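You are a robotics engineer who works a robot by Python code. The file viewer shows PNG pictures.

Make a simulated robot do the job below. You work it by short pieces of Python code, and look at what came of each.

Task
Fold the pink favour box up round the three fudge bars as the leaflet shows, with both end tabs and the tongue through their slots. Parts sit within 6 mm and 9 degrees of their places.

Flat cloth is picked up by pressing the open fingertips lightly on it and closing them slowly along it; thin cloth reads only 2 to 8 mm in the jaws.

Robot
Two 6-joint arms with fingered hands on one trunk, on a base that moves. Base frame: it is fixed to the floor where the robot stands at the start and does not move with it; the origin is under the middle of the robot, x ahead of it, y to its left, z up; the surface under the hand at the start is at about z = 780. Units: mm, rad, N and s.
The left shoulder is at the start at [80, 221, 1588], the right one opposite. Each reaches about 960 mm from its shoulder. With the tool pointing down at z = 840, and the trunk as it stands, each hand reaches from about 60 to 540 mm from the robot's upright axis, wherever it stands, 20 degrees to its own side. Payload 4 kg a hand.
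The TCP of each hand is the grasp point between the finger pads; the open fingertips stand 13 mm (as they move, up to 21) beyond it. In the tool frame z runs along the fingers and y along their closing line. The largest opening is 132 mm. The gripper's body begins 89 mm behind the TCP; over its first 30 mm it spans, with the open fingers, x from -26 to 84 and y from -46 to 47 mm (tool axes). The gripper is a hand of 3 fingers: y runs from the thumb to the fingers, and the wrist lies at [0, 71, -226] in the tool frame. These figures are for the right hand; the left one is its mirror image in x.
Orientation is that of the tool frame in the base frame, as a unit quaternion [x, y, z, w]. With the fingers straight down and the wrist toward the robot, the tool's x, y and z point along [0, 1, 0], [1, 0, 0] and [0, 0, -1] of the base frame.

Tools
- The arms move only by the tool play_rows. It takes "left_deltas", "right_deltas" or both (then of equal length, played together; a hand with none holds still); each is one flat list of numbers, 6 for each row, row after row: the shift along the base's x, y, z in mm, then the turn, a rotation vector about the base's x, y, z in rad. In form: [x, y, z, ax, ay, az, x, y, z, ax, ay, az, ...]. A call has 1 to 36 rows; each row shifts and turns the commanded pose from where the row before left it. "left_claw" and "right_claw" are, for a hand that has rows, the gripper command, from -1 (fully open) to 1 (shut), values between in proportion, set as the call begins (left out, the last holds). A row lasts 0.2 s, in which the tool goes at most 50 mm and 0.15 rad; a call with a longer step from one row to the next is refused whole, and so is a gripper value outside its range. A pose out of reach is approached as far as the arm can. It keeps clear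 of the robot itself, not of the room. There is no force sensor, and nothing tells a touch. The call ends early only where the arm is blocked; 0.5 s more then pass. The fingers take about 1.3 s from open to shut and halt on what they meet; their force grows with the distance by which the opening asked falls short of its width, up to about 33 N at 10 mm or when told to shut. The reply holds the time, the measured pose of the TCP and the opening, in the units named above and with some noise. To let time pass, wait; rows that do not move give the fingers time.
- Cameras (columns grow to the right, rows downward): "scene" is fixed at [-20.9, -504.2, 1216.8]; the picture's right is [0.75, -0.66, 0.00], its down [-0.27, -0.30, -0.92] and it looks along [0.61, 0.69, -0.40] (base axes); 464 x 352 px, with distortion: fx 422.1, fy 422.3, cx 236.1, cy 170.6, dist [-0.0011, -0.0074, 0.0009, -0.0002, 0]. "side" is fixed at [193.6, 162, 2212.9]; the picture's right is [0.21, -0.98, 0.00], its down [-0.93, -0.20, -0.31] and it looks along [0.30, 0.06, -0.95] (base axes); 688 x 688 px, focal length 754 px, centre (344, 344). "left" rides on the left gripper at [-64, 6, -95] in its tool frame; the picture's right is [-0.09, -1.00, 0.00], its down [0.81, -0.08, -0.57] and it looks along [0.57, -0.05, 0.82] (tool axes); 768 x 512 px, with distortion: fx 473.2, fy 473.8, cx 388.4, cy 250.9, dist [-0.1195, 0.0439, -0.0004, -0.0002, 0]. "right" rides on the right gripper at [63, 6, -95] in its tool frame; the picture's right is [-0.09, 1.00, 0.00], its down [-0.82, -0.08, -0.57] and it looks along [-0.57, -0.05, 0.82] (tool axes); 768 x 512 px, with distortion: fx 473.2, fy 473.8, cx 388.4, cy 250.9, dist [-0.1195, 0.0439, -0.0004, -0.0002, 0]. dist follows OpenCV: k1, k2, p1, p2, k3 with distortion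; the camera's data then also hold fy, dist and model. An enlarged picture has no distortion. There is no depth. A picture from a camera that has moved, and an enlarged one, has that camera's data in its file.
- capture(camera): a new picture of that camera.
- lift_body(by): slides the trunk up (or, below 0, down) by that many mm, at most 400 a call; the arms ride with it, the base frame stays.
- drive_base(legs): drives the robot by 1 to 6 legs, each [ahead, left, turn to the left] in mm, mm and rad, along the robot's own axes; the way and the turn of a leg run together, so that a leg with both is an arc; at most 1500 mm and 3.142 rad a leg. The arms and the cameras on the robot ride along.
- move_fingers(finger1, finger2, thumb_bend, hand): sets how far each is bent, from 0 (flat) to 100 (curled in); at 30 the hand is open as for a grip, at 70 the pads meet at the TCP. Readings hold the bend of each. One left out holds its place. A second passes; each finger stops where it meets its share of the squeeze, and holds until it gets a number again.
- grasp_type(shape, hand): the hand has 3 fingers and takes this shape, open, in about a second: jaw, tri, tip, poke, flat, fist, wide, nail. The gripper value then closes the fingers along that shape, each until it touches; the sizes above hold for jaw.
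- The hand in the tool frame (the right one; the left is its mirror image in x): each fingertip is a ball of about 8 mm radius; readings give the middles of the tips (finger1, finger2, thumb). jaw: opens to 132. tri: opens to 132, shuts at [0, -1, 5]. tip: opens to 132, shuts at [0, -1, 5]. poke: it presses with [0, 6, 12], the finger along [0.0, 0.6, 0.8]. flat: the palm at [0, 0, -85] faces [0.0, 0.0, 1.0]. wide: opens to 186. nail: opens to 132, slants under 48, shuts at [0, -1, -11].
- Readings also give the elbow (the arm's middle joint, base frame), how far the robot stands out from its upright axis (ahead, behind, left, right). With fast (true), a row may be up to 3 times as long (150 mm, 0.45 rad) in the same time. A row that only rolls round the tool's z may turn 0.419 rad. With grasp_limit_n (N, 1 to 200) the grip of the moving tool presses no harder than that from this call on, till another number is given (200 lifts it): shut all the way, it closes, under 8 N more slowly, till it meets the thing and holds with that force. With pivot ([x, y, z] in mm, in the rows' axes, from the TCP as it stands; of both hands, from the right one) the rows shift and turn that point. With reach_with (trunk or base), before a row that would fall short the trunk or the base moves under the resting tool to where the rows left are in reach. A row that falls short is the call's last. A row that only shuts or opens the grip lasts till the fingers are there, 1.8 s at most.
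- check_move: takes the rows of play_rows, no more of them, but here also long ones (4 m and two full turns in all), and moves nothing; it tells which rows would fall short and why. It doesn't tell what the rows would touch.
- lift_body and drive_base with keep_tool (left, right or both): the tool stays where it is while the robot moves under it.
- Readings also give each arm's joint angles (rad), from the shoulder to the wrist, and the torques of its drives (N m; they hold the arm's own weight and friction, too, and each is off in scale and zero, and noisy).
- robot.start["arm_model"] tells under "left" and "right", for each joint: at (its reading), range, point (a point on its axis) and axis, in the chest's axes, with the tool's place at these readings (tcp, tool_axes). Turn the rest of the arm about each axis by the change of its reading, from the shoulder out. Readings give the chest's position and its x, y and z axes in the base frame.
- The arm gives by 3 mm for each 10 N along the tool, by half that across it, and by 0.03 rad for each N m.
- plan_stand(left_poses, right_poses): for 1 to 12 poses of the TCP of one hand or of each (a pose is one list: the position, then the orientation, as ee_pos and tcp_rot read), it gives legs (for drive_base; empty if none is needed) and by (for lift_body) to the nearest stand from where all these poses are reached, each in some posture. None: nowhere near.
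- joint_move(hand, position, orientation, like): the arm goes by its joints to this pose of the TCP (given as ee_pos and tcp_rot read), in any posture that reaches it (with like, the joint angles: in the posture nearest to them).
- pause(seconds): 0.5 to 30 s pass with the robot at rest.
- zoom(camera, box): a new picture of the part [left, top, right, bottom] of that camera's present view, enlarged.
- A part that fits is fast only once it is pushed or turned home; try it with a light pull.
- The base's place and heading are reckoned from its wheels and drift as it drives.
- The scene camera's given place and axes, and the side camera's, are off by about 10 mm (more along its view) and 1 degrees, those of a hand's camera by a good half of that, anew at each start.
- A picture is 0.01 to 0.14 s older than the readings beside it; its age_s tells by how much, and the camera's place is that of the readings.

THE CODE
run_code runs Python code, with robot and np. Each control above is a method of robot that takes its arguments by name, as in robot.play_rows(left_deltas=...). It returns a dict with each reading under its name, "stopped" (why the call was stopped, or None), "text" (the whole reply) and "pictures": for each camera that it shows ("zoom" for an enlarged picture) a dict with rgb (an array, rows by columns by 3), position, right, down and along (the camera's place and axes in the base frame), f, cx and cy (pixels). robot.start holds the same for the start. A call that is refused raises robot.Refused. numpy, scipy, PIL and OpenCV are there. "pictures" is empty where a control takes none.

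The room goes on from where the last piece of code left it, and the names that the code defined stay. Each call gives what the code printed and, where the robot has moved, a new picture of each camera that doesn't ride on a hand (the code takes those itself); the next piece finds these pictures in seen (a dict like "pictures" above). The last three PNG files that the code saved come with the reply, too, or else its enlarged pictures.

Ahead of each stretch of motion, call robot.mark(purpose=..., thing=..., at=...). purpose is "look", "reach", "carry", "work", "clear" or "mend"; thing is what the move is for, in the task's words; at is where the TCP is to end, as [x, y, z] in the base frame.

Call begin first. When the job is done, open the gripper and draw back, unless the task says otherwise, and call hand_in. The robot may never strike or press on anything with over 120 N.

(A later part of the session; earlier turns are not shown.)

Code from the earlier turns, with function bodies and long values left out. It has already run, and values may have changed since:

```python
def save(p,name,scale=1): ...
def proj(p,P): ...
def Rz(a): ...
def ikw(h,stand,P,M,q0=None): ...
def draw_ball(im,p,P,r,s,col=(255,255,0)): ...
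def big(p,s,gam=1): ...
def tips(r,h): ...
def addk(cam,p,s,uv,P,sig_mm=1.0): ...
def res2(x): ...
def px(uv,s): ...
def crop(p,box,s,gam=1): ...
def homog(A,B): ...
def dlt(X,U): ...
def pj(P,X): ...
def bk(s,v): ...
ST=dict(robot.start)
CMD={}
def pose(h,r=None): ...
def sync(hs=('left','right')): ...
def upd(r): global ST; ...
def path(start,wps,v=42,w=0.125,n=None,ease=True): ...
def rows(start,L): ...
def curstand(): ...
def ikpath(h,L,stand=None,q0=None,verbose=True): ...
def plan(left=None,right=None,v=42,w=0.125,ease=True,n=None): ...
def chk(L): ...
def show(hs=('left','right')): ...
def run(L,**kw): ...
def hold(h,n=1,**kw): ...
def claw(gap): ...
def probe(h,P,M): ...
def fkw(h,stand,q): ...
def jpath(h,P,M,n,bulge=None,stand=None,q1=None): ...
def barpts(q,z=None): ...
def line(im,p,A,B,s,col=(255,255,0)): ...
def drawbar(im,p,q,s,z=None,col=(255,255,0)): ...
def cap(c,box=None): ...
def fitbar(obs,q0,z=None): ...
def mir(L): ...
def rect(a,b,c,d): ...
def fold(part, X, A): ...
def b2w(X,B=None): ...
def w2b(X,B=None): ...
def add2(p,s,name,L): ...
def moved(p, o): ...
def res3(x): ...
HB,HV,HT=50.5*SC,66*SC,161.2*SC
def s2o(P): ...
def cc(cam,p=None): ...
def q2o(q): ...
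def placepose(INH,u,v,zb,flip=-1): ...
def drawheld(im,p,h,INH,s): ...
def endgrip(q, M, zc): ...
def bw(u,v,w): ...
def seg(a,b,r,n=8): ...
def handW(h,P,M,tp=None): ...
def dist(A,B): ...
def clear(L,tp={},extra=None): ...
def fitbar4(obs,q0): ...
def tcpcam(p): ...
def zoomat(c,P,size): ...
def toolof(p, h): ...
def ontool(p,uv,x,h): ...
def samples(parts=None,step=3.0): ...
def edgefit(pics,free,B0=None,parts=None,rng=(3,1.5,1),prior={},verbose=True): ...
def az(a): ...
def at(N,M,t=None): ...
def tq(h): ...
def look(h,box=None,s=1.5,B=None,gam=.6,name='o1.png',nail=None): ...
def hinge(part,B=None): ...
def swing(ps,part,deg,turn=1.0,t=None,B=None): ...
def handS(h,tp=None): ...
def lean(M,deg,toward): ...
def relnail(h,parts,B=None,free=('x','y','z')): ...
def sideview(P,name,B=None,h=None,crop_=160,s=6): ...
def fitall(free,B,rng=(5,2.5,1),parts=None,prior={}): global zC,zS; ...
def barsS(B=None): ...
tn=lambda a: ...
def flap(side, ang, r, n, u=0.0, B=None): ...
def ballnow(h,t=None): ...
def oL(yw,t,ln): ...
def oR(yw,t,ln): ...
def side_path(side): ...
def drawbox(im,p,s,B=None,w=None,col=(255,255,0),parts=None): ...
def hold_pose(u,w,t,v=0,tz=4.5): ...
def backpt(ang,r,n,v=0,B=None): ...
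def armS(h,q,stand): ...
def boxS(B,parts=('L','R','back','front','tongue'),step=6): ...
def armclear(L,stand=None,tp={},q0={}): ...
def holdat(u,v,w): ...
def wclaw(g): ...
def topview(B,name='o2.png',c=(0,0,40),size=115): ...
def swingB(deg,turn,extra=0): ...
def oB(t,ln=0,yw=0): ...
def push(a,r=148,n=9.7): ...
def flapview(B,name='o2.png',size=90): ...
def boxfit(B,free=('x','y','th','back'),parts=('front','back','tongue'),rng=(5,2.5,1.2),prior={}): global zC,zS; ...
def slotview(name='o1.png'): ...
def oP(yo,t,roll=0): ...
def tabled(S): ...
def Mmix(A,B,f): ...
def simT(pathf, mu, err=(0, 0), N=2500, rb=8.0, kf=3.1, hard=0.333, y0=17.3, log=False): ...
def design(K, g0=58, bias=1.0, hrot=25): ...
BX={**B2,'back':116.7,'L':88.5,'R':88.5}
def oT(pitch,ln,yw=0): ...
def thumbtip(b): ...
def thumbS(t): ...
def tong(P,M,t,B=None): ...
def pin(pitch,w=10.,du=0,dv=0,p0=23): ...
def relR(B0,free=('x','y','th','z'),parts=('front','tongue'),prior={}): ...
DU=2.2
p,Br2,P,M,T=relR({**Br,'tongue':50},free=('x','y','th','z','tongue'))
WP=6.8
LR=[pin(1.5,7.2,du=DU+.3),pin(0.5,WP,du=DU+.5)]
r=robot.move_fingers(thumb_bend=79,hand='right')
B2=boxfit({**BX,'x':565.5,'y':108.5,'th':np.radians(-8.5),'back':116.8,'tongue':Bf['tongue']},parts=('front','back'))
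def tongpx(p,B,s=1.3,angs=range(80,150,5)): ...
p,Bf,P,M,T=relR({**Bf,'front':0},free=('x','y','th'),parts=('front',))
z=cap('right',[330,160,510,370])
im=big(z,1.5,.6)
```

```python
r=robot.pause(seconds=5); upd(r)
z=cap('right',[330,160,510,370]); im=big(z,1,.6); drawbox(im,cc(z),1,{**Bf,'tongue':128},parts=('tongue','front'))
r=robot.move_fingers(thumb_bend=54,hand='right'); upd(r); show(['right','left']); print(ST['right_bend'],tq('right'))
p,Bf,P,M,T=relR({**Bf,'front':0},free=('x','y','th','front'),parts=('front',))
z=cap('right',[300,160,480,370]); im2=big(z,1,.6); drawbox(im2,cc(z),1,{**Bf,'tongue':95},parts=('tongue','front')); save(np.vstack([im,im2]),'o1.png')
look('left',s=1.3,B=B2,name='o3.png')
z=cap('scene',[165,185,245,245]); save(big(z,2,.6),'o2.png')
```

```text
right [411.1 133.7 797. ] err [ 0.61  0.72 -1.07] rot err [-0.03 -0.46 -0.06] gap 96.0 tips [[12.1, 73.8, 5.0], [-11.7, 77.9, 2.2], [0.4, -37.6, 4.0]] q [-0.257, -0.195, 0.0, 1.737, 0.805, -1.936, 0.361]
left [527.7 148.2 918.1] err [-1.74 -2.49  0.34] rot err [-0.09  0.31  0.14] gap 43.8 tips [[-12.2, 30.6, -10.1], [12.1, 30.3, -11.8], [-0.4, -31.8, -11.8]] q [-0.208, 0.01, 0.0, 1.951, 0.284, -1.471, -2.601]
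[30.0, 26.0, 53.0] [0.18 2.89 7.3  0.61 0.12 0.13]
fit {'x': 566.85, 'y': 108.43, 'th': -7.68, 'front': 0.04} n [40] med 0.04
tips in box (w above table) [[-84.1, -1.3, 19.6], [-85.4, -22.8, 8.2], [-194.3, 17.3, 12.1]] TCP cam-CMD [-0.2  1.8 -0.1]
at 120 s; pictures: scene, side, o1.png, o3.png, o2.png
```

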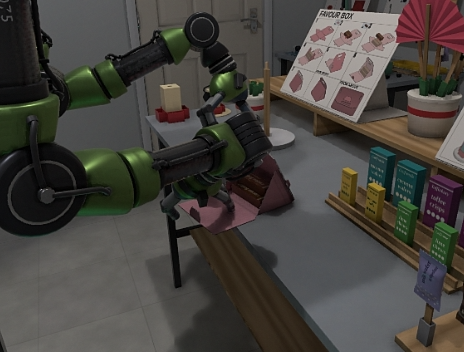

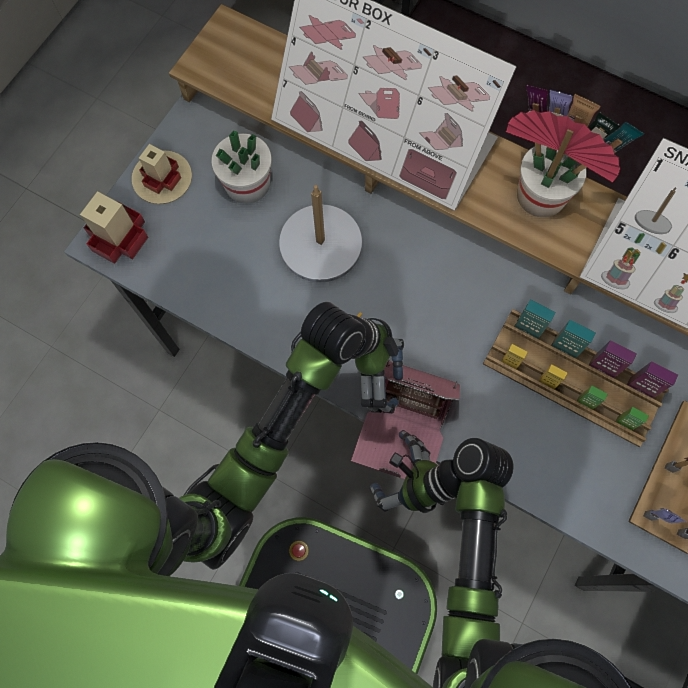

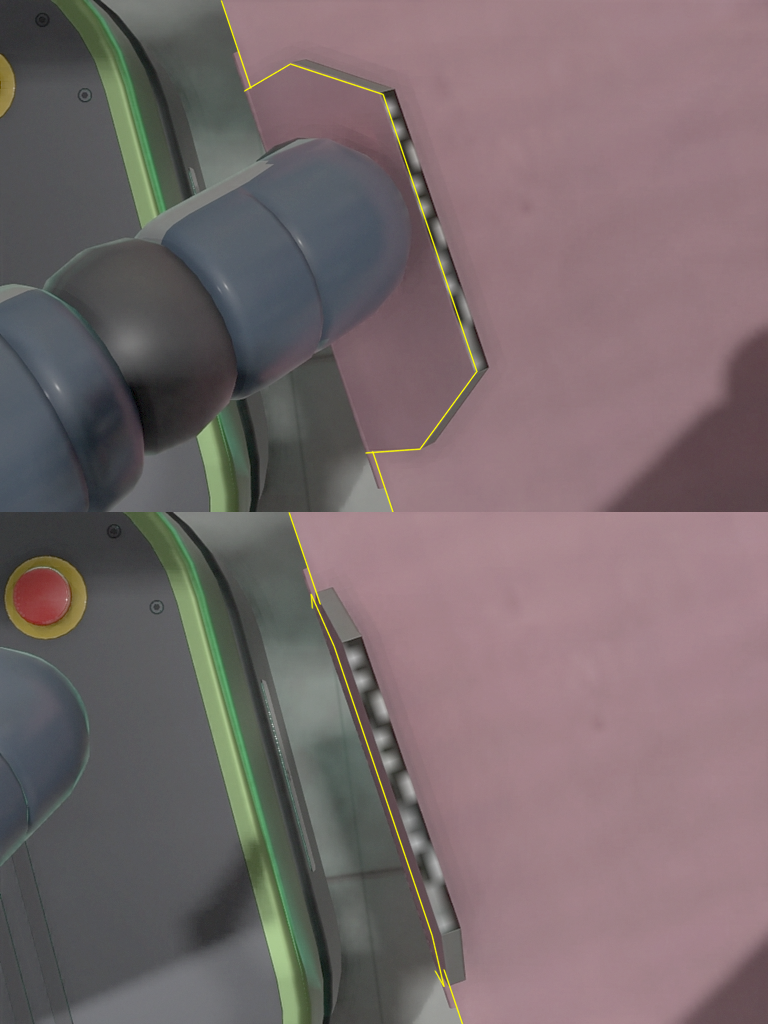

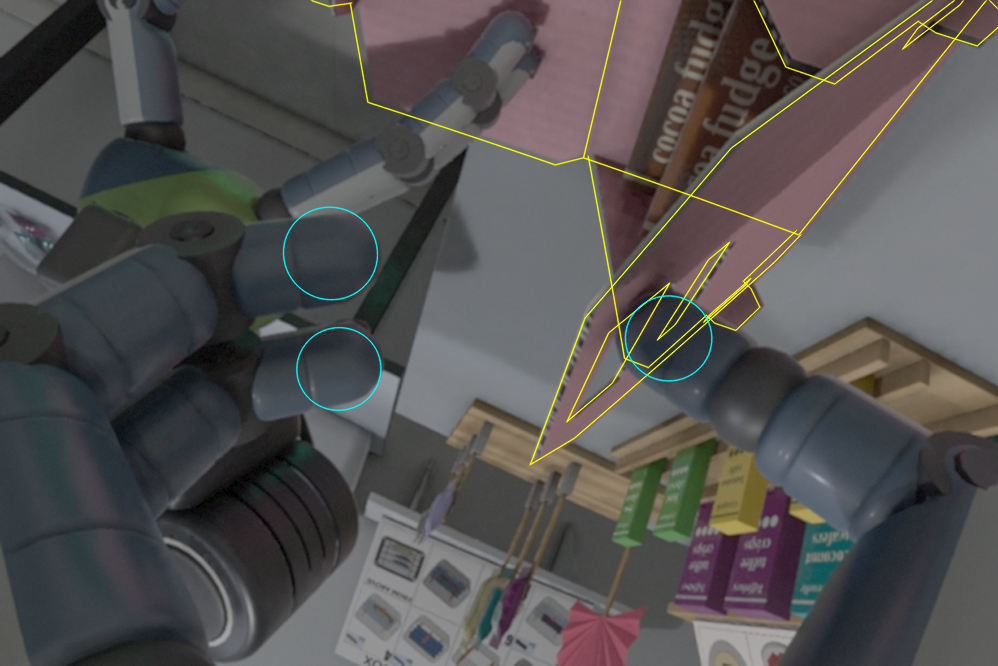

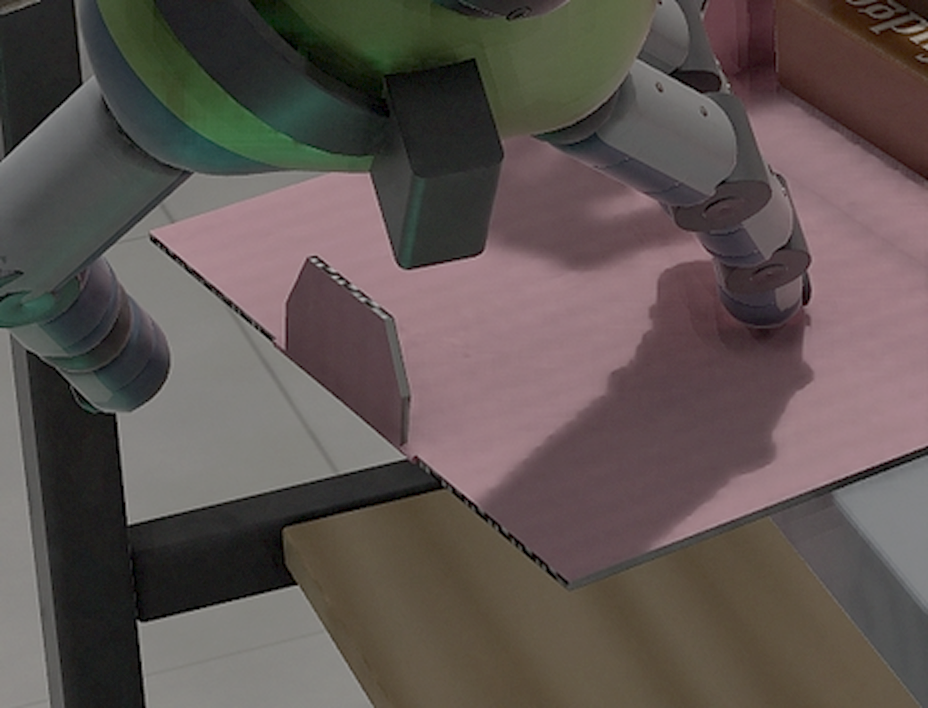

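```python
B2=boxfit({**B2,'tongue':98,'front':0},free=('x','y','th','back','tongue'),parts=('front','back','tongue'))
BX={**B2,'tongue':98,'back':116.8}; bd=np.degrees(BX['th']); RB=Rz(BX['th'])
TR=np.array([0.3,-37.6,4.0]); JF=[[12,74,5],[-12,75,5],list(TR)]
def frontpt(ang,r,n,v=0,B=None):
    a=np.radians(ang); return b2w([-HB-r*np.cos(a)-n*np.sin(a),v,r*np.sin(a)-n*np.cos(a)],B)
def fpush(a,M,v=0,n=9.2,r0=101,B=None): return at(frontpt(a,r0-8*np.radians(a),n,v,B),M,TR)
for yo,t,ro in ((30,62,0),(30,62,-20),(30,62,20),(20,62,-20),(20,62,20),(20,70,20)):
    M=oP(yo,t,ro); Ls=[fpush(a,M) for a in (0,20,45,70,90,105,116.6)]
    print(yo,t,ro,'y in box',(RB.T@M[:,1]).round(2),'cam',w2b(Ls[-1][0]+M@[63,6,-95]).round(0)); ikpath('right',Ls); armclear({'right':Ls},tp={'right':JF})
    print('   box',[round(dist(handW('right',*ps,JF),boxS(BX,('L','R','back')))) for ps in Ls],'table',[round(tabled(handW('right',*ps,JF))) for ps in Ls])
```

```text
fit {'x': 565.39, 'y': 108.43, 'th': -7.78, 'back': 117.72, 'tongue': 97.9} n [261, 104] med 0.18
30 62 0 y in box [0.41 0.23 0.88] cam [-109.   21.  165.]
right n 7 ik err 0.0 q min [-0.79 -0.51  1.93 -0.08 -1.4  -0.1 ] max [-0.49 -0.22  2.13  0.04 -1.06  0.23]
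arm-arm [57, 30, -1, -3, 10, 18, 8]
   box [82, 63, 41, 32, 34, 28, 16] table [55, 55, 62, 75, 80, 78, 72]
30 62 -20 y in box [0.21 0.52 0.83] cam [-125.   25.  144.]
right n 7 ik err 0.0 q min [-0.98 -0.49  1.9  -0.39 -1.38 -0.19] max [-0.62 -0.23  2.12 -0.24 -1.16  0.28]
arm-arm [62, 35, -2, -17, -20, -10, -5]
   box [94, 83, 61, 41, 33, 26, 16] table [55, 55, 62, 75, 80, 78, 72]
30 62 20 y in box [ 0.55 -0.08  0.83] cam [-92.   9. 181.]
right n 7 ik err 0.0 q min [-0.59 -0.52  1.92  0.26 -1.41  0.01] max [-0.37 -0.21  2.12  0.31 -1.01  0.14]
arm-arm [66, 38, 13, 29, 38, 19, 6]
   box [73, 53, 25, 20, 30, 24, 16] table [55, 55, 62, 75, 80, 78, 72]
20 62 -20 y in box [0.3  0.47 0.83] cam [-119.   43.  144.]
right n 7 ik err 0.0 q min [-1.08 -0.44  1.87 -0.44 -1.47  0.06] max [-0.7  -0.2   2.09 -0.33 -1.29  0.53]
arm-arm [58, 29, -2, -12, -21, -11, -8]
   box [88, 76, 53, 36, 28, 27, 16] table [55, 55, 62, 75, 80, 78, 72]
20 62 20 y in box [ 0.53 -0.17  0.83] cam [-90.  21. 181.]
right n 7 ik err 0.0 q min [-0.74 -0.53  1.93  0.1  -1.34  0.26] max [-0.46 -0.24  2.13  0.21 -0.95  0.52]
arm-arm [72, 44, 23, 34, 31, 9, -6]
   box [70, 57, 29, 20, 31, 24, 16] table [55, 55, 62, 75, 80, 78, 72]
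20 70 20 y in box [ 0.42 -0.21  0.88] cam [-102.   17.  172.]
right n 7 ik err 0.0 q min [-0.8  -0.58  1.88  0.02 -1.12  0.22] max [-0.46 -0.31  2.11  0.22 -0.73  0.58]
arm-arm [74, 50, 30, 37, 41, 21, 7]
   box [81, 66, 42, 29, 33, 25, 16] table [55, 55, 62, 75, 76, 72, 67]
at 120 s; pictures: 439_zoom.png, 440_zoom.png
```

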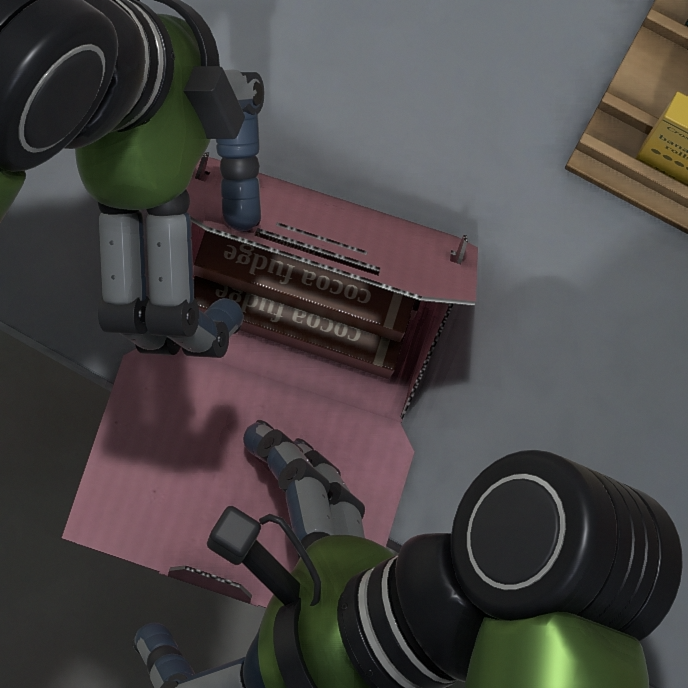

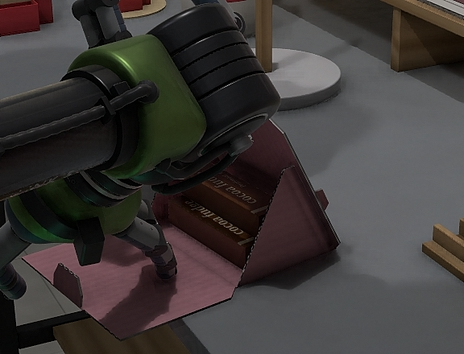

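```python
SL=handW('left',*pose('left')); SB=boxS(BX,('L','R','back'),step=8); res=[]
q0=np.array(ST['right_joint angles'])
for yo in (25,35,45):
  for t in (62,70,76):
    for ro in (20,35,50,65):
      for v in (-5,-20):
        M=oP(yo,t,ro); Ls=[fpush(a,M,v) for a in (0,20,35,50,65,80,95,108,116.6)]
        HS=[handW('right',*ps,JF) for ps in Ls]
        dl=min(dist(h,SL) for h in HS); n1=int(len(handS('right',JF))); nf=32
        db=min(dist(h[:nf],SB) for h in HS)
        df=min(dist(h[:nf],boxS({**BX,'front':a},('front',),step=12)) for h,a in zip(HS[::2],(0,35,65,95,116.6)))
        res.append((min(dl,db,df),dl,db,df,yo,t,ro,v))
res.sort(reverse=True)
for r_ in res[:16]:
    _,dl,db,df,yo,t,ro,v=r_; M=oP(yo,t,ro); print(np.round(r_[1:]).astype(int),'cam',w2b(fpush(116,M,v)[0]+M@[63,6,-95]).round(0),end=' '); ikpath('right',[fpush(a,M,v) for a in (0,45,90,116)])
```

```text
[ 54  22  36  25  76  50 -20] cam [-94. -47. 178.] right n 4 ik err 0.0 q min [-0.21 -0.59  1.72  0.89 -1.1  -0.44] max [-0.13 -0.34  1.95  1.1  -0.83 -0.11]
[ 63  22  32  25  76  65 -20] cam [-86. -65. 177.] right n 4 ik err 0.0 q min [-0.07 -0.57  1.62  1.11 -1.14 -0.49] max [-0.07 -0.33  1.87  1.31 -1.   -0.09]
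[ 35  21  50  45  76  20 -20] cam [-109.  -46.  165.] right n 4 ik err 0.0 q min [-0.15 -0.53  1.8   0.62 -1.32 -0.81] max [-0.11 -0.25  2.    0.71 -1.02 -0.6 ]
[ 48  21  36  25  70  50 -20] cam [-85. -42. 186.] right n 4 ik err 0.0 q min [-0.24 -0.58  1.79  0.79 -1.2  -0.22] max [-0.15 -0.31  2.    0.94 -0.89  0.05]
[ 41  21  53  35  76  20 -20] cam [-112.  -30.  165.] right n 4 ik err 0.0 q min [-0.33 -0.59  1.82  0.53 -1.17 -0.5 ] max [-0.2  -0.32  2.04  0.62 -0.78 -0.36]
[ 63  21  31  25  70  65 -20] cam [-76. -60. 185.] right n 4 ik err 0.0 q min [-0.11 -0.56  1.7   1.   -1.2  -0.28] max [-0.09 -0.31  1.93  1.17 -1.    0.08]
[ 25  21  53  45  70  20 -20] cam [-103.  -40.  173.] right n 4 ik err 0.0 q min [-0.21 -0.52  1.85  0.53 -1.42 -0.64] max [-0.15 -0.22  2.05  0.58 -1.09 -0.49]
[ 34  21  56  25  76  20 -20] cam [-113.  -14.  165.] right n 4 ik err 0.0 q min [-0.59 -0.61  1.84  0.31 -1.02 -0.09] max [-0.32 -0.36  2.05  0.39 -0.58  0.08]
[ 33  21  55  35  70  20 -20] cam [-105.  -25.  173.] right n 4 ik err 0.0 q min [-0.37 -0.57  1.88  0.44 -1.29 -0.32] max [-0.23 -0.28  2.08  0.48 -0.9  -0.25]
[ 41  21  45  25  76  35 -20] cam [-103.  -29.  174.] right n 4 ik err 0.0 q min [-0.38 -0.61  1.79  0.64 -1.06 -0.27] max [-0.22 -0.35  2.01  0.79 -0.67 -0.09]
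[ 25  20  58  25  70  20 -20] cam [-104.  -10.  173.] right n 4 ik err 0.0 q min [-0.58 -0.59  1.89  0.27 -1.18 -0.01] max [-0.33 -0.32  2.09  0.33 -0.75  0.14]
[ 54  20  43  35  76  35 -20] cam [-100.  -44.  174.] right n 4 ik err 0.0 q min [-0.15 -0.55  1.77  0.74 -1.25 -0.6 ] max [-0.11 -0.29  1.98  0.87 -0.96 -0.33]
[ 33  20  47  25  70  35 -20] cam [-94. -25. 181.] right n 4 ik err 0.0 q min [-0.4  -0.59  1.85  0.56 -1.19 -0.08] max [-0.23 -0.32  2.06  0.64 -0.79  0.03]
[ 63  18  34  35  76  50 -20] cam [-88. -59. 178.] right n 4 ik err 0.0 q min [-0.04 -0.52  1.69  0.93 -1.33 -0.6 ] max [-0.02 -0.26  1.91  1.04 -1.14 -0.27]
[ 25  17  59  35  62  20 -20] cam [-94. -17. 182.] right n 4 ik err 0.0 q min [-0.41 -0.52  1.93  0.35 -1.47 -0.17] max [-0.26 -0.21  2.11  0.37 -1.09 -0.12]
[ 63  17  27  35  76  65 -20] cam [-77. -75. 177.] right n 4 ik err 0.0 q min [ 0.02 -0.48  1.59  1.11 -1.39 -0.55] max [ 0.08 -0.24  1.82  1.18 -1.29 -0.19]
at 120 s; pictures: none, as the robot has not moved
```

```python
MF=oP(25,70,35); VF=-14
P_,M_=CMD['right']; b0=w2b(P_+M_@TR); print(b0)
wps=[at(b2w(b0+[-1,-2,2]),Mmix(M_,MF,.12),TR),at(bw(-194,0,-2),Mmix(M_,MF,.55),TR),at(bw(-184,-11,-14),Mmix(M_,MF,.9),TR),at(bw(-160,VF,-14),MF,TR)]
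LR=path(CMD['right'],wps,w=.125,ease=False); LR=[(CMD['right'][0]+[0,0,4],CMD['right'][1])]+LR
LR+=[fpush(a,MF,VF) for a in (-1.5,4,12,22,33,44,53,58)]
ikpath('right',LR); armclear({'right':LR},tp={'right':JF}); clear({'right':LR},{'right':JF})
S=boxS({**BX,'front':0})
d=[round(dist(handW('right',*ps,JF),S)) for ps in LR[:-7]]; print(d); print([round(tabled(handW('right',*ps,JF))) for ps in LR])
print([w2b(P+M@np.array(JF[1])).round(0).tolist() for P,M in LR[:4]])
print(robot.check_move(right_deltas=rows(CMD['right'],LR))['text'][:300])
```

```text
[-192.52   15.27   13.35]
right n 17 ik err 0.0 q min [-0.46 -0.62  1.74  0.54 -1.95 -0.04] max [-0.26 -0.2   2.08  0.81 -0.73  0.38]
arm-arm [60, 74, 91, 105, 107, 110, 111, 114, 107, 102, 96, 87, 77, 69, 65, 64, 65]
right clear {'star': 195, 'pole': 409, 'yellow': 173, 'teal': 227, 'rack': 190, 'lantern': 636, 'pot': 581, 'other': 60}
[0, 11, 19, 25, 26, 24, 22, 20, 5, 2]
[2, 13, 21, 27, 34, 40, 46, 53, 57, 53, 53, 52, 53, 56, 61, 65, 68]
[[-86.0, -22.0, 10.0], [-88.0, -27.0, 21.0], [-92.0, -33.0, 29.0], [-96.0, -40.0, 35.0]]
every row is in reach
right fingertips at the last pose, as now bent (base frame): [[506.0, 68.0, 946.0], [507.0, 45.0, 937.0], [458.0, 109.0, 854.0]]
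at 120 s; pictures: scene, side
```

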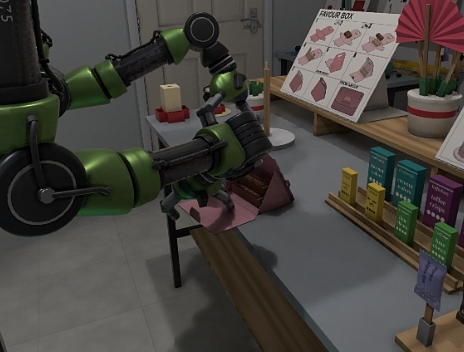

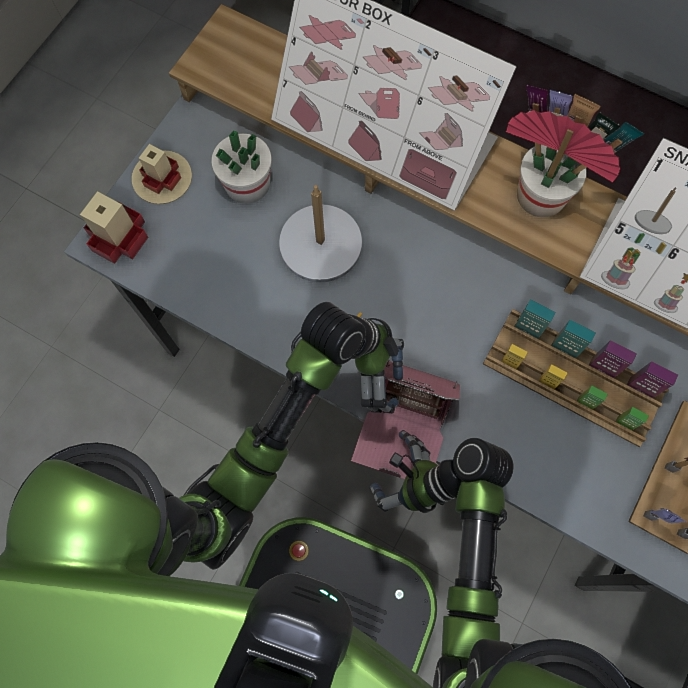

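```python
L1=LR[:9]+[fpush(-1.8,MF,VF)]
robot.mark(purpose='reach',thing='front panel of the favour box',at=[float(x) for x in L1[-1][0]])
run({'right':L1}); show(['left'])
B2=boxfit(BX,free=('x','y','th','back','front','tongue'))
p=look('right',s=1.3,B=B2,name='o1.png'); P,M=toolof(p,'right'); print('thumb',w2b(P+M@np.array(ST['right_fingertips'][2]),B2),'cmd',w2b(ballnow('right',TR),B2))
z=cap('scene',[160,140,310,253]); save(big(z,2,.6),'o2.png')
```

```text
right [428.3  96.7 797.7] err [ 1.25  0.57 -1.37] rot err [ 0.03 -0.08  0.21] gap 94.9 tips [[12.1, 73.8, 5.0], [-11.7, 77.9, 2.2], [0.0, -35.6, 3.7]] q [-0.417, -0.572, 0.0, 1.829, 0.628, -0.77, -0.063]
left [527.7 148.  918. ] err [-1.74 -2.69  0.24] rot err [-0.09  0.31  0.14] gap 43.9 tips [[-12.2, 30.6, -10.1], [12.1, 30.3, -11.8], [-0.4, -31.8, -11.8]] q [-0.208, 0.012, 0.0, 1.948, 0.284, -1.471, -2.601]
fit {'x': 564.32, 'y': 109.63, 'th': -6.74, 'back': 116.86, 'front': -0.07, 'tongue': 97.9} n [255, 177] med 0.11
thumb [-148.28  -13.99  -12.65] cmd [-149.72  -12.32  -12.38]
at 123 s; pictures: scene, side, o1.png, o2.png
```

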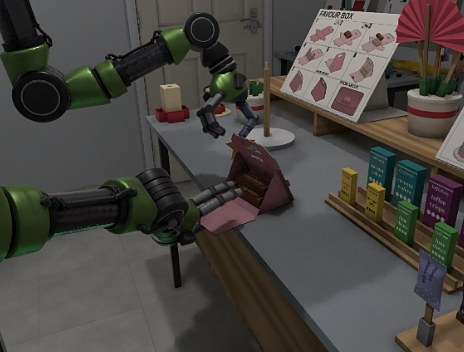

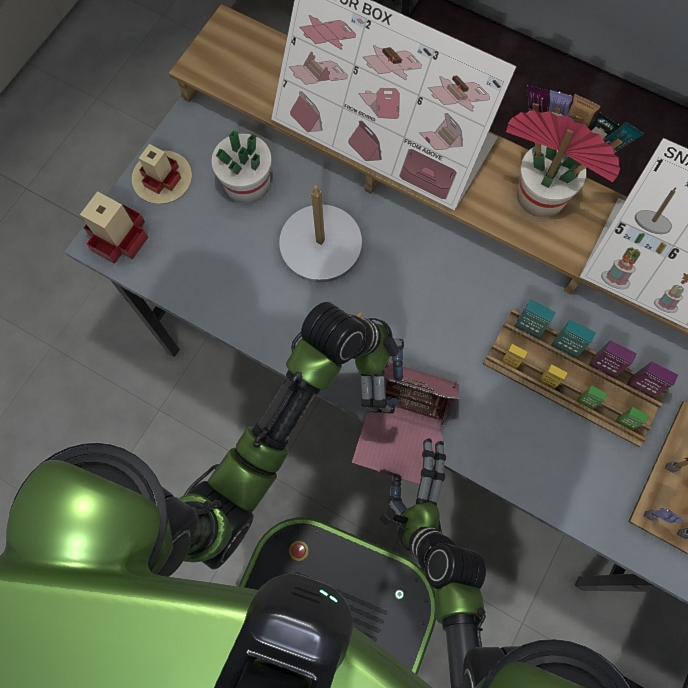

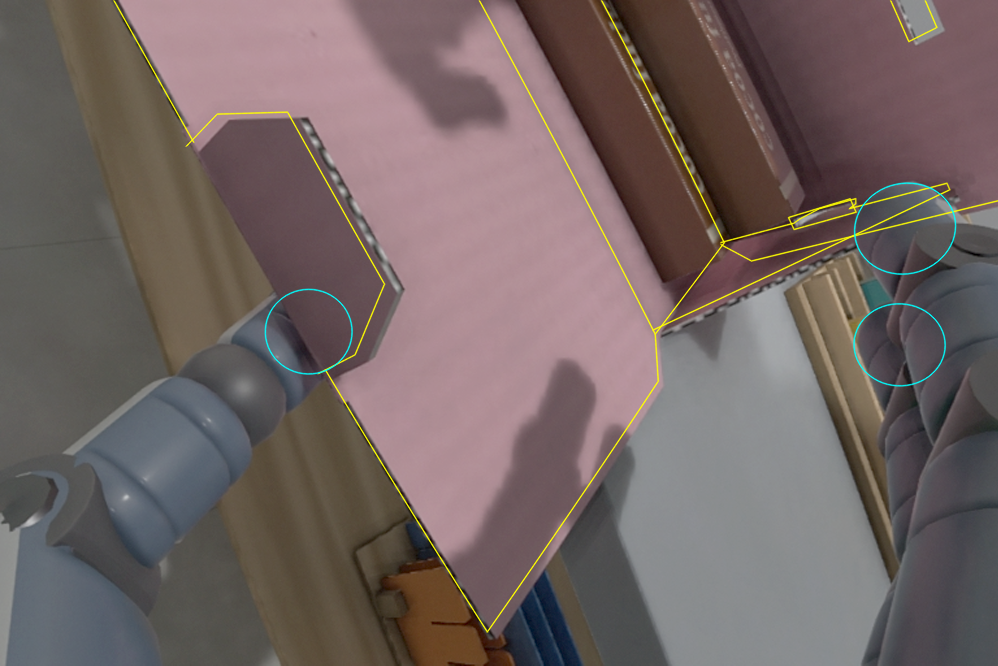

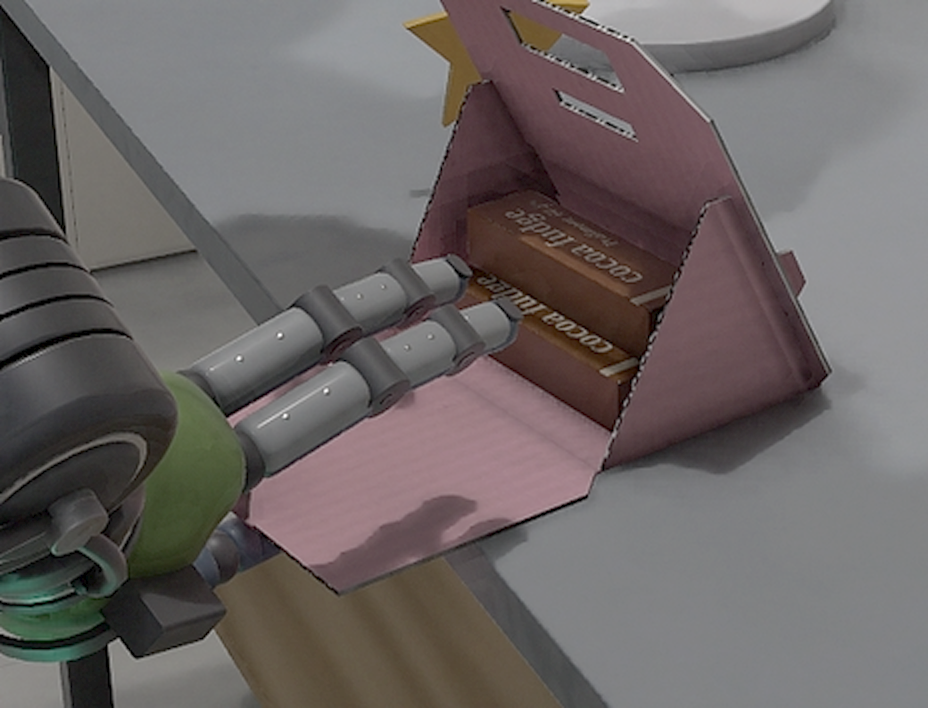

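```python
BX={**B2,'tongue':98}; TR=np.array(ST['right_fingertips'][2]); JF=ST['right_fingertips']
LR=[fpush(a,MF,VF,r0=100) for a in (3,11,22,34,46,58,70,81,90,96,99)]
ikpath('right',LR); armclear({'right':LR}); print([round(dist(handW('right',*ps)[:32],boxS(BX,('L','R','back')))) for ps in LR])
robot.mark(purpose='work',thing='front panel of the favour box: fold it up, tongue to its slot',at=[float(x) for x in LR[-1][0]])
run({'right':LR}); show(['left'])
B2=boxfit({**BX,'front':99},free=('x','y','th','back','front'),parts=('front','back'))
p=look('right',s=1.3,B=B2,name='o1.png')
look('left',s=1.3,B=B2,name='o3.png')
z=cap('scene',[195,125,315,215]); save(big(z,2,.6),'o2.png')
```

```text
right n 11 ik err 0.0 q min [-0.44 -0.61  1.86  0.54 -1.16 -0.03] max [-0.28 -0.38  2.07  0.61 -0.78  0.06]
arm-arm [98, 89, 79, 70, 64, 64, 68, 65, 54, 48, 45]
[66, 70, 62, 49, 37, 27, 21, 23, 28, 28, 26]
right [528.6  84.3 894. ] err [-1.24  0.83 -2.52] rot err [0.   0.11 0.04] gap 91.5 tips [[12.1, 73.8, 5.0], [-11.7, 77.9, 2.2], [0.6, -32.5, 3.8]] q [-0.274, -0.379, 0.0, 2.011, 0.548, -1.162, 0.045]
left [527.8 148.2 918.1] err [-1.64 -2.49  0.34] rot err [-0.09  0.31  0.14] gap 44.6 tips [[-12.2, 30.6, -10.1], [12.1, 30.3, -11.8], [0.0, -32.7, -11.8]] q [-0.208, 0.012, 0.0, 1.95, 0.284, -1.471, -2.601]
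fit {'x': 565.96, 'y': 110.26, 'th': -5.28, 'back': 116.84, 'front': 98.55} n [137, 90] med 0.16
at 126 s; pictures: scene, side, o1.png, o3.png, o2.png
```

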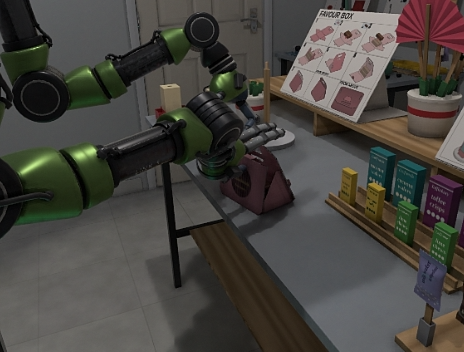

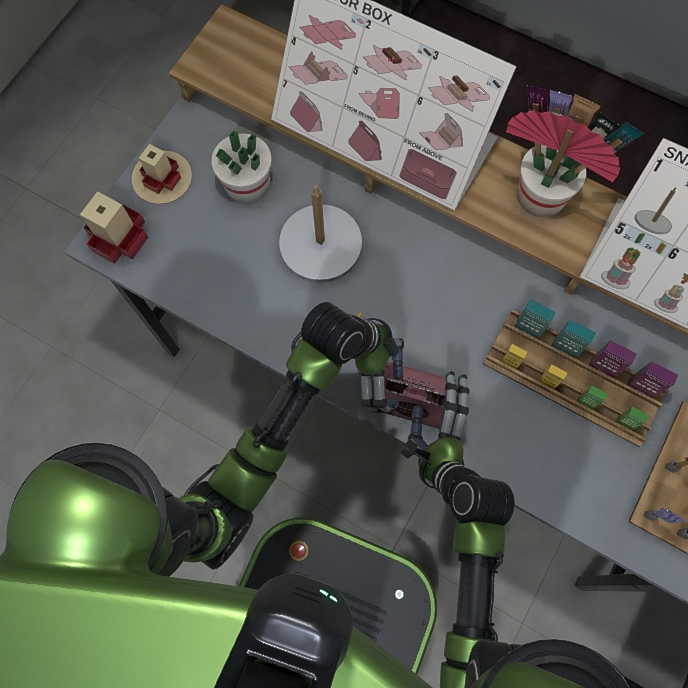

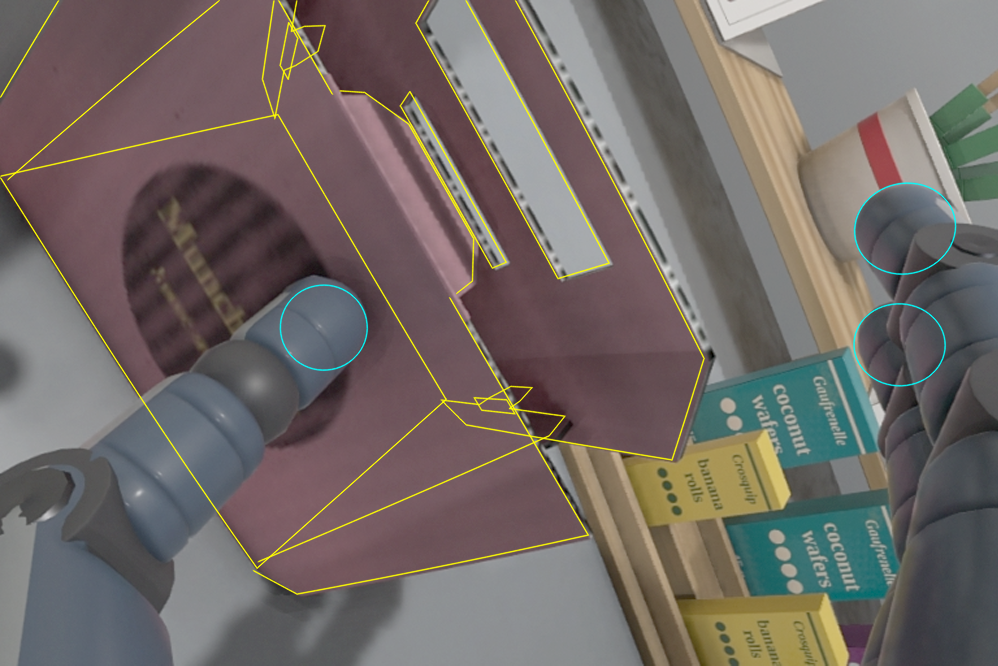

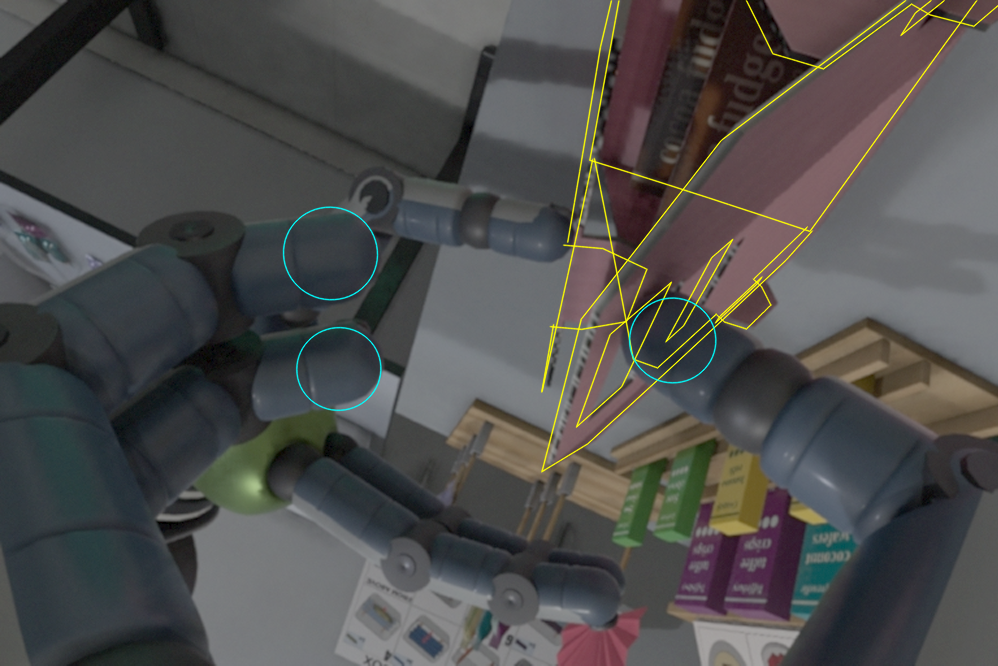

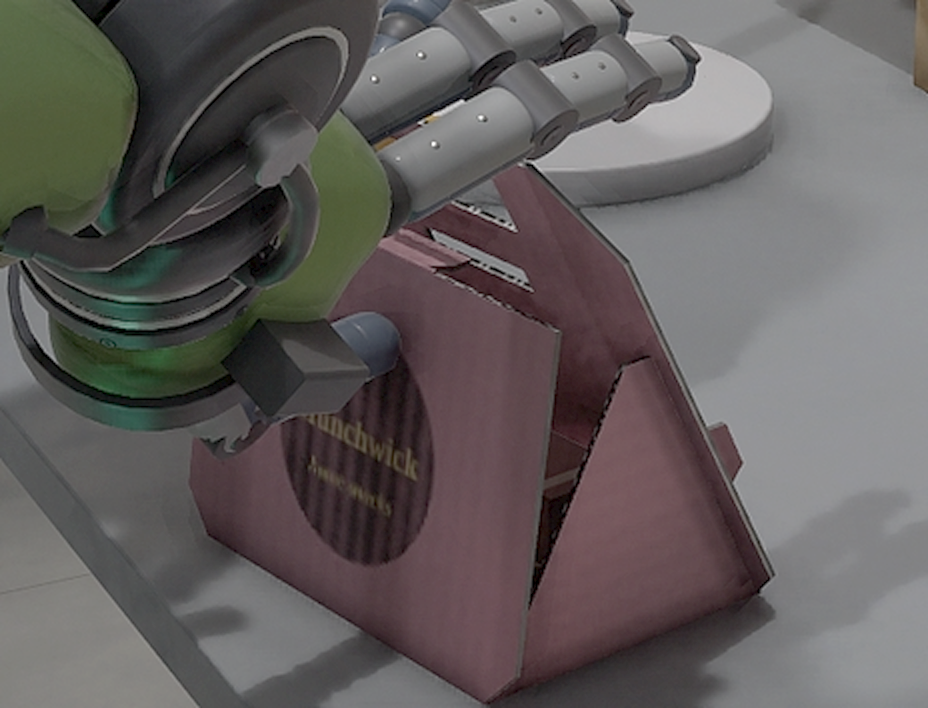

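```python
BX={**B2,'tongue':98}; TR=np.array(ST['right_fingertips'][2]); a0=B2['front']
c0=ballnow('right',TR); bb=w2b(c0); v0=bb[1]
a_=np.radians(a0); rr=-(bb[0]+HB)*np.cos(a_)+bb[2]*np.sin(a_); nn=-(bb[0]+HB)*np.sin(a_)-bb[2]*np.cos(a_); print('ball r,n,v',rr,nn,v0)
def fgo(a,B=None): return at(frontpt(a,rr-8*np.radians(a-a0),nn,v0,B),MF,TR)
def slotzoom(name='o1.png',B=None):
    z=zoomat('right',backpt(116.8,107,0,0,B),260); save(big(z,1.4,.55),name); return z
run({'right':[fgo(a) for a in (102,105.5,108,109.5)]}); show(['left'])
B2=boxfit({**BX,'front':109.5},free=('x','y','th','back','front'),parts=('front','back'))
slotzoom('o1.png',B2)
topview(B2,'o3.png')
z=cap('scene',[195,125,315,215]); save(big(z,2,.6),'o2.png')
```

```text
ball r,n,v 88.82905150377658 9.338858675487522 -14.389842956178592
right [545.7  83.3 890.2] err [-0.45  1.33 -2.5 ] rot err [-0.15 -0.   -0.09] gap 97.4 tips [[12.1, 73.8, 5.0], [-11.7, 77.9, 2.2], [-0.1, -37.3, -1.4]] q [-0.267, -0.337, 0.0, 1.97, 0.552, -1.166, 0.04]
left [527.8 148.2 918.1] err [-1.64 -2.49  0.34] rot err [-0.09  0.31  0.14] gap 43.5 tips [[-12.2, 30.6, -10.1], [12.1, 30.3, -11.8], [0.1, -30.0, -11.9]] q [-0.208, 0.012, 0.0, 1.95, 0.284, -1.471, -2.601]
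fit {'x': 565.46, 'y': 110.39, 'th': -4.61, 'back': 116.94, 'front': 105.05} n [149, 59] med 0.17
at 127 s; pictures: scene, side, o1.png, o3.png, o2.png
```

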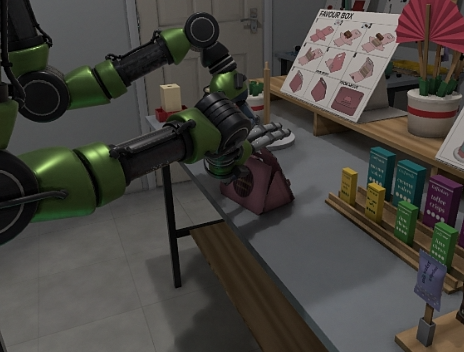

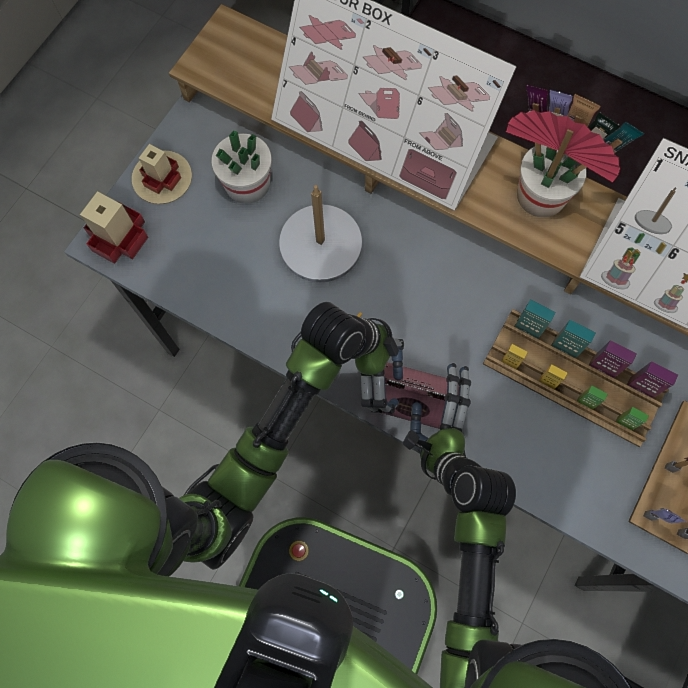

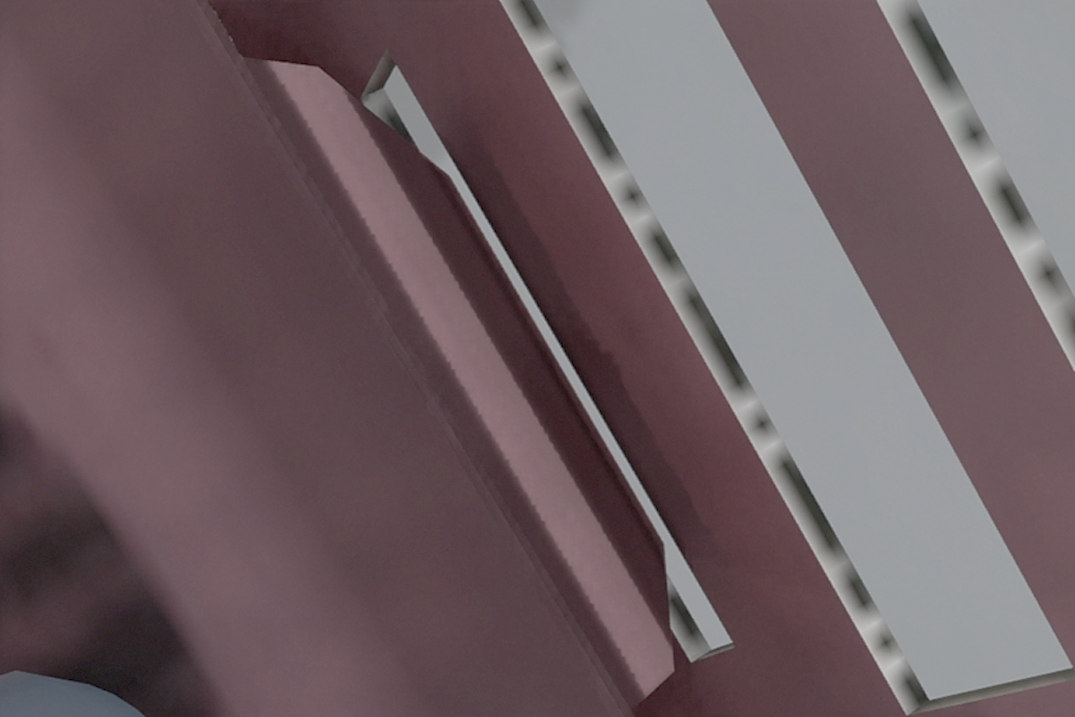

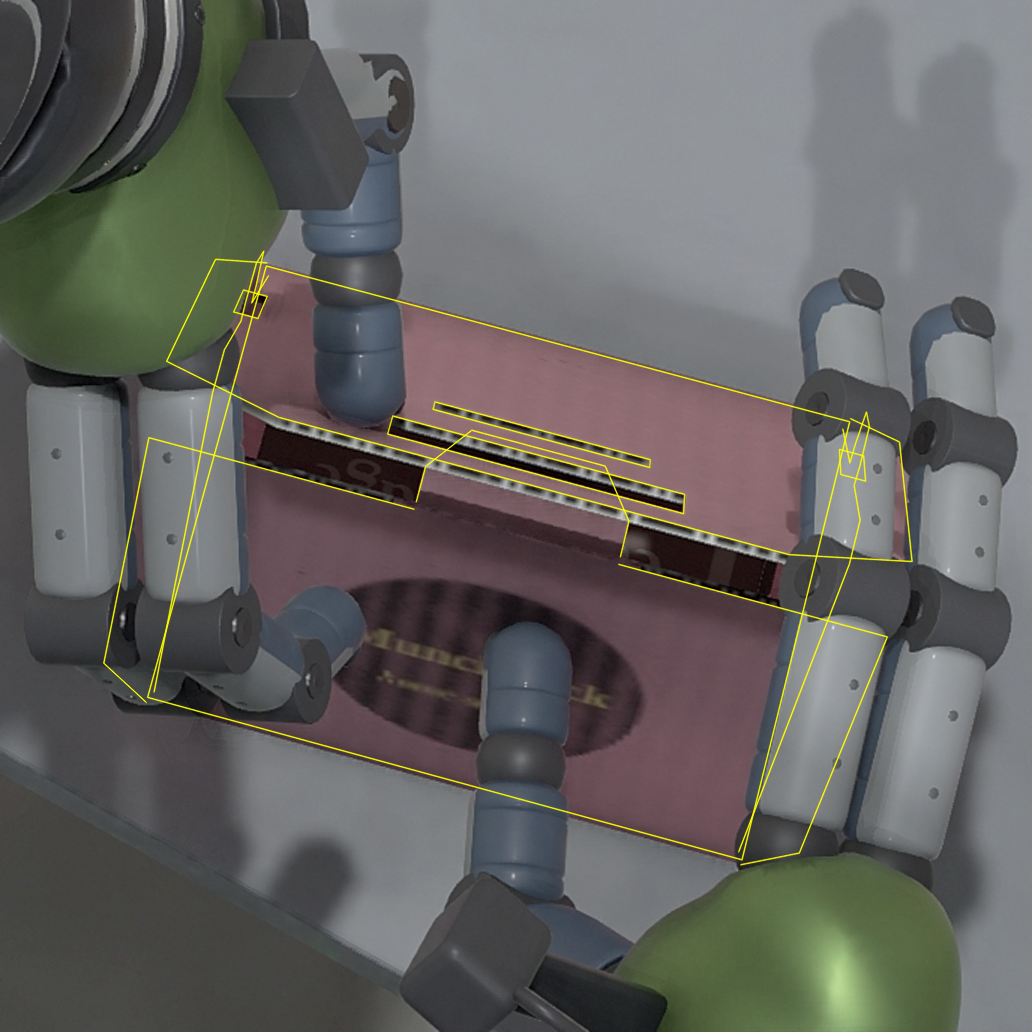

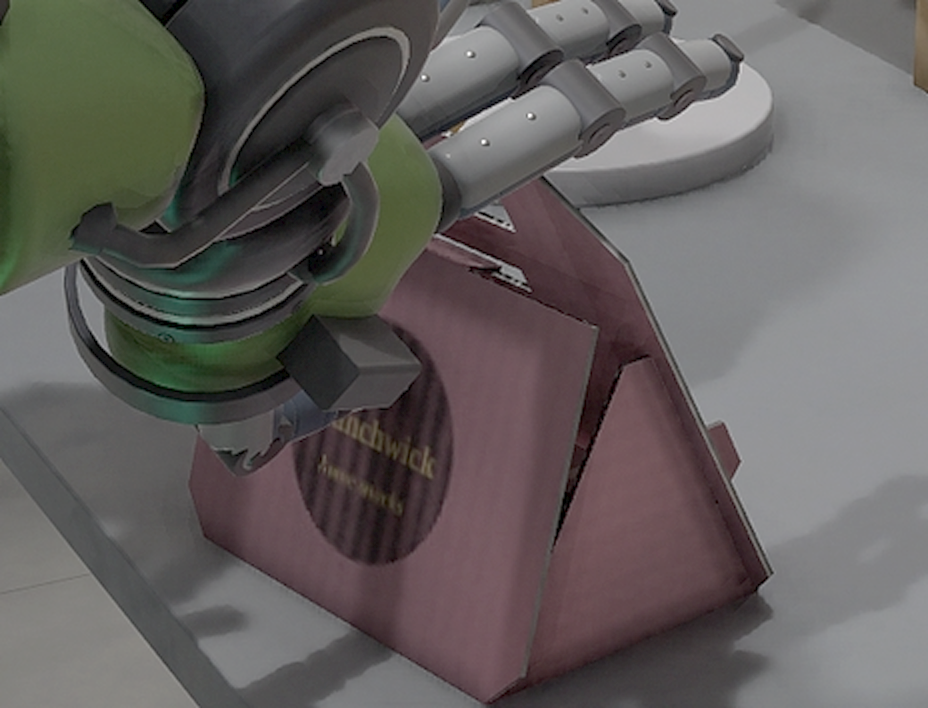

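```python
run({'right':[fgo(a) for a in (111.5,113.5,115.5)]}); show(['left']); print(ST['right_bend'],ST['left_bend'])
B2=boxfit({**B2,'front':111},free=('x','y','th','back','front'),parts=('front','back'))
slotzoom('o1.png',B2)
topview(B2,'o3.png')
```

```text
right [552.8  81.3 889.1] err [-1.77  0.11 -0.25] rot err [ 0.04 -0.03  0.12] gap 108.2 tips [[12.1, 73.8, 5.0], [-11.7, 77.9, 2.2], [-0.3, -48.4, 4.4]] q [-0.258, -0.314, 0.0, 1.944, 0.555, -1.169, 0.03]
left [527.6 148.1 918. ] err [-1.84 -2.59  0.24] rot err [-0.09  0.31  0.14] gap 43.9 tips [[-12.2, 30.6, -10.1], [12.1, 30.3, -11.8], [-0.1, -31.0, -12.1]] q [-0.208, 0.01, 0.0, 1.95, 0.284, -1.471, -2.601]
[30.0, 26.0, 47.0] [61.0, 61.0, 48.0]
fit {'x': 565.51, 'y': 110.38, 'th': -4.58, 'back': 116.85, 'front': 110.48} n [107, 31] med 0.12
at 129 s; pictures: scene, side, o1.png, o3.png
```

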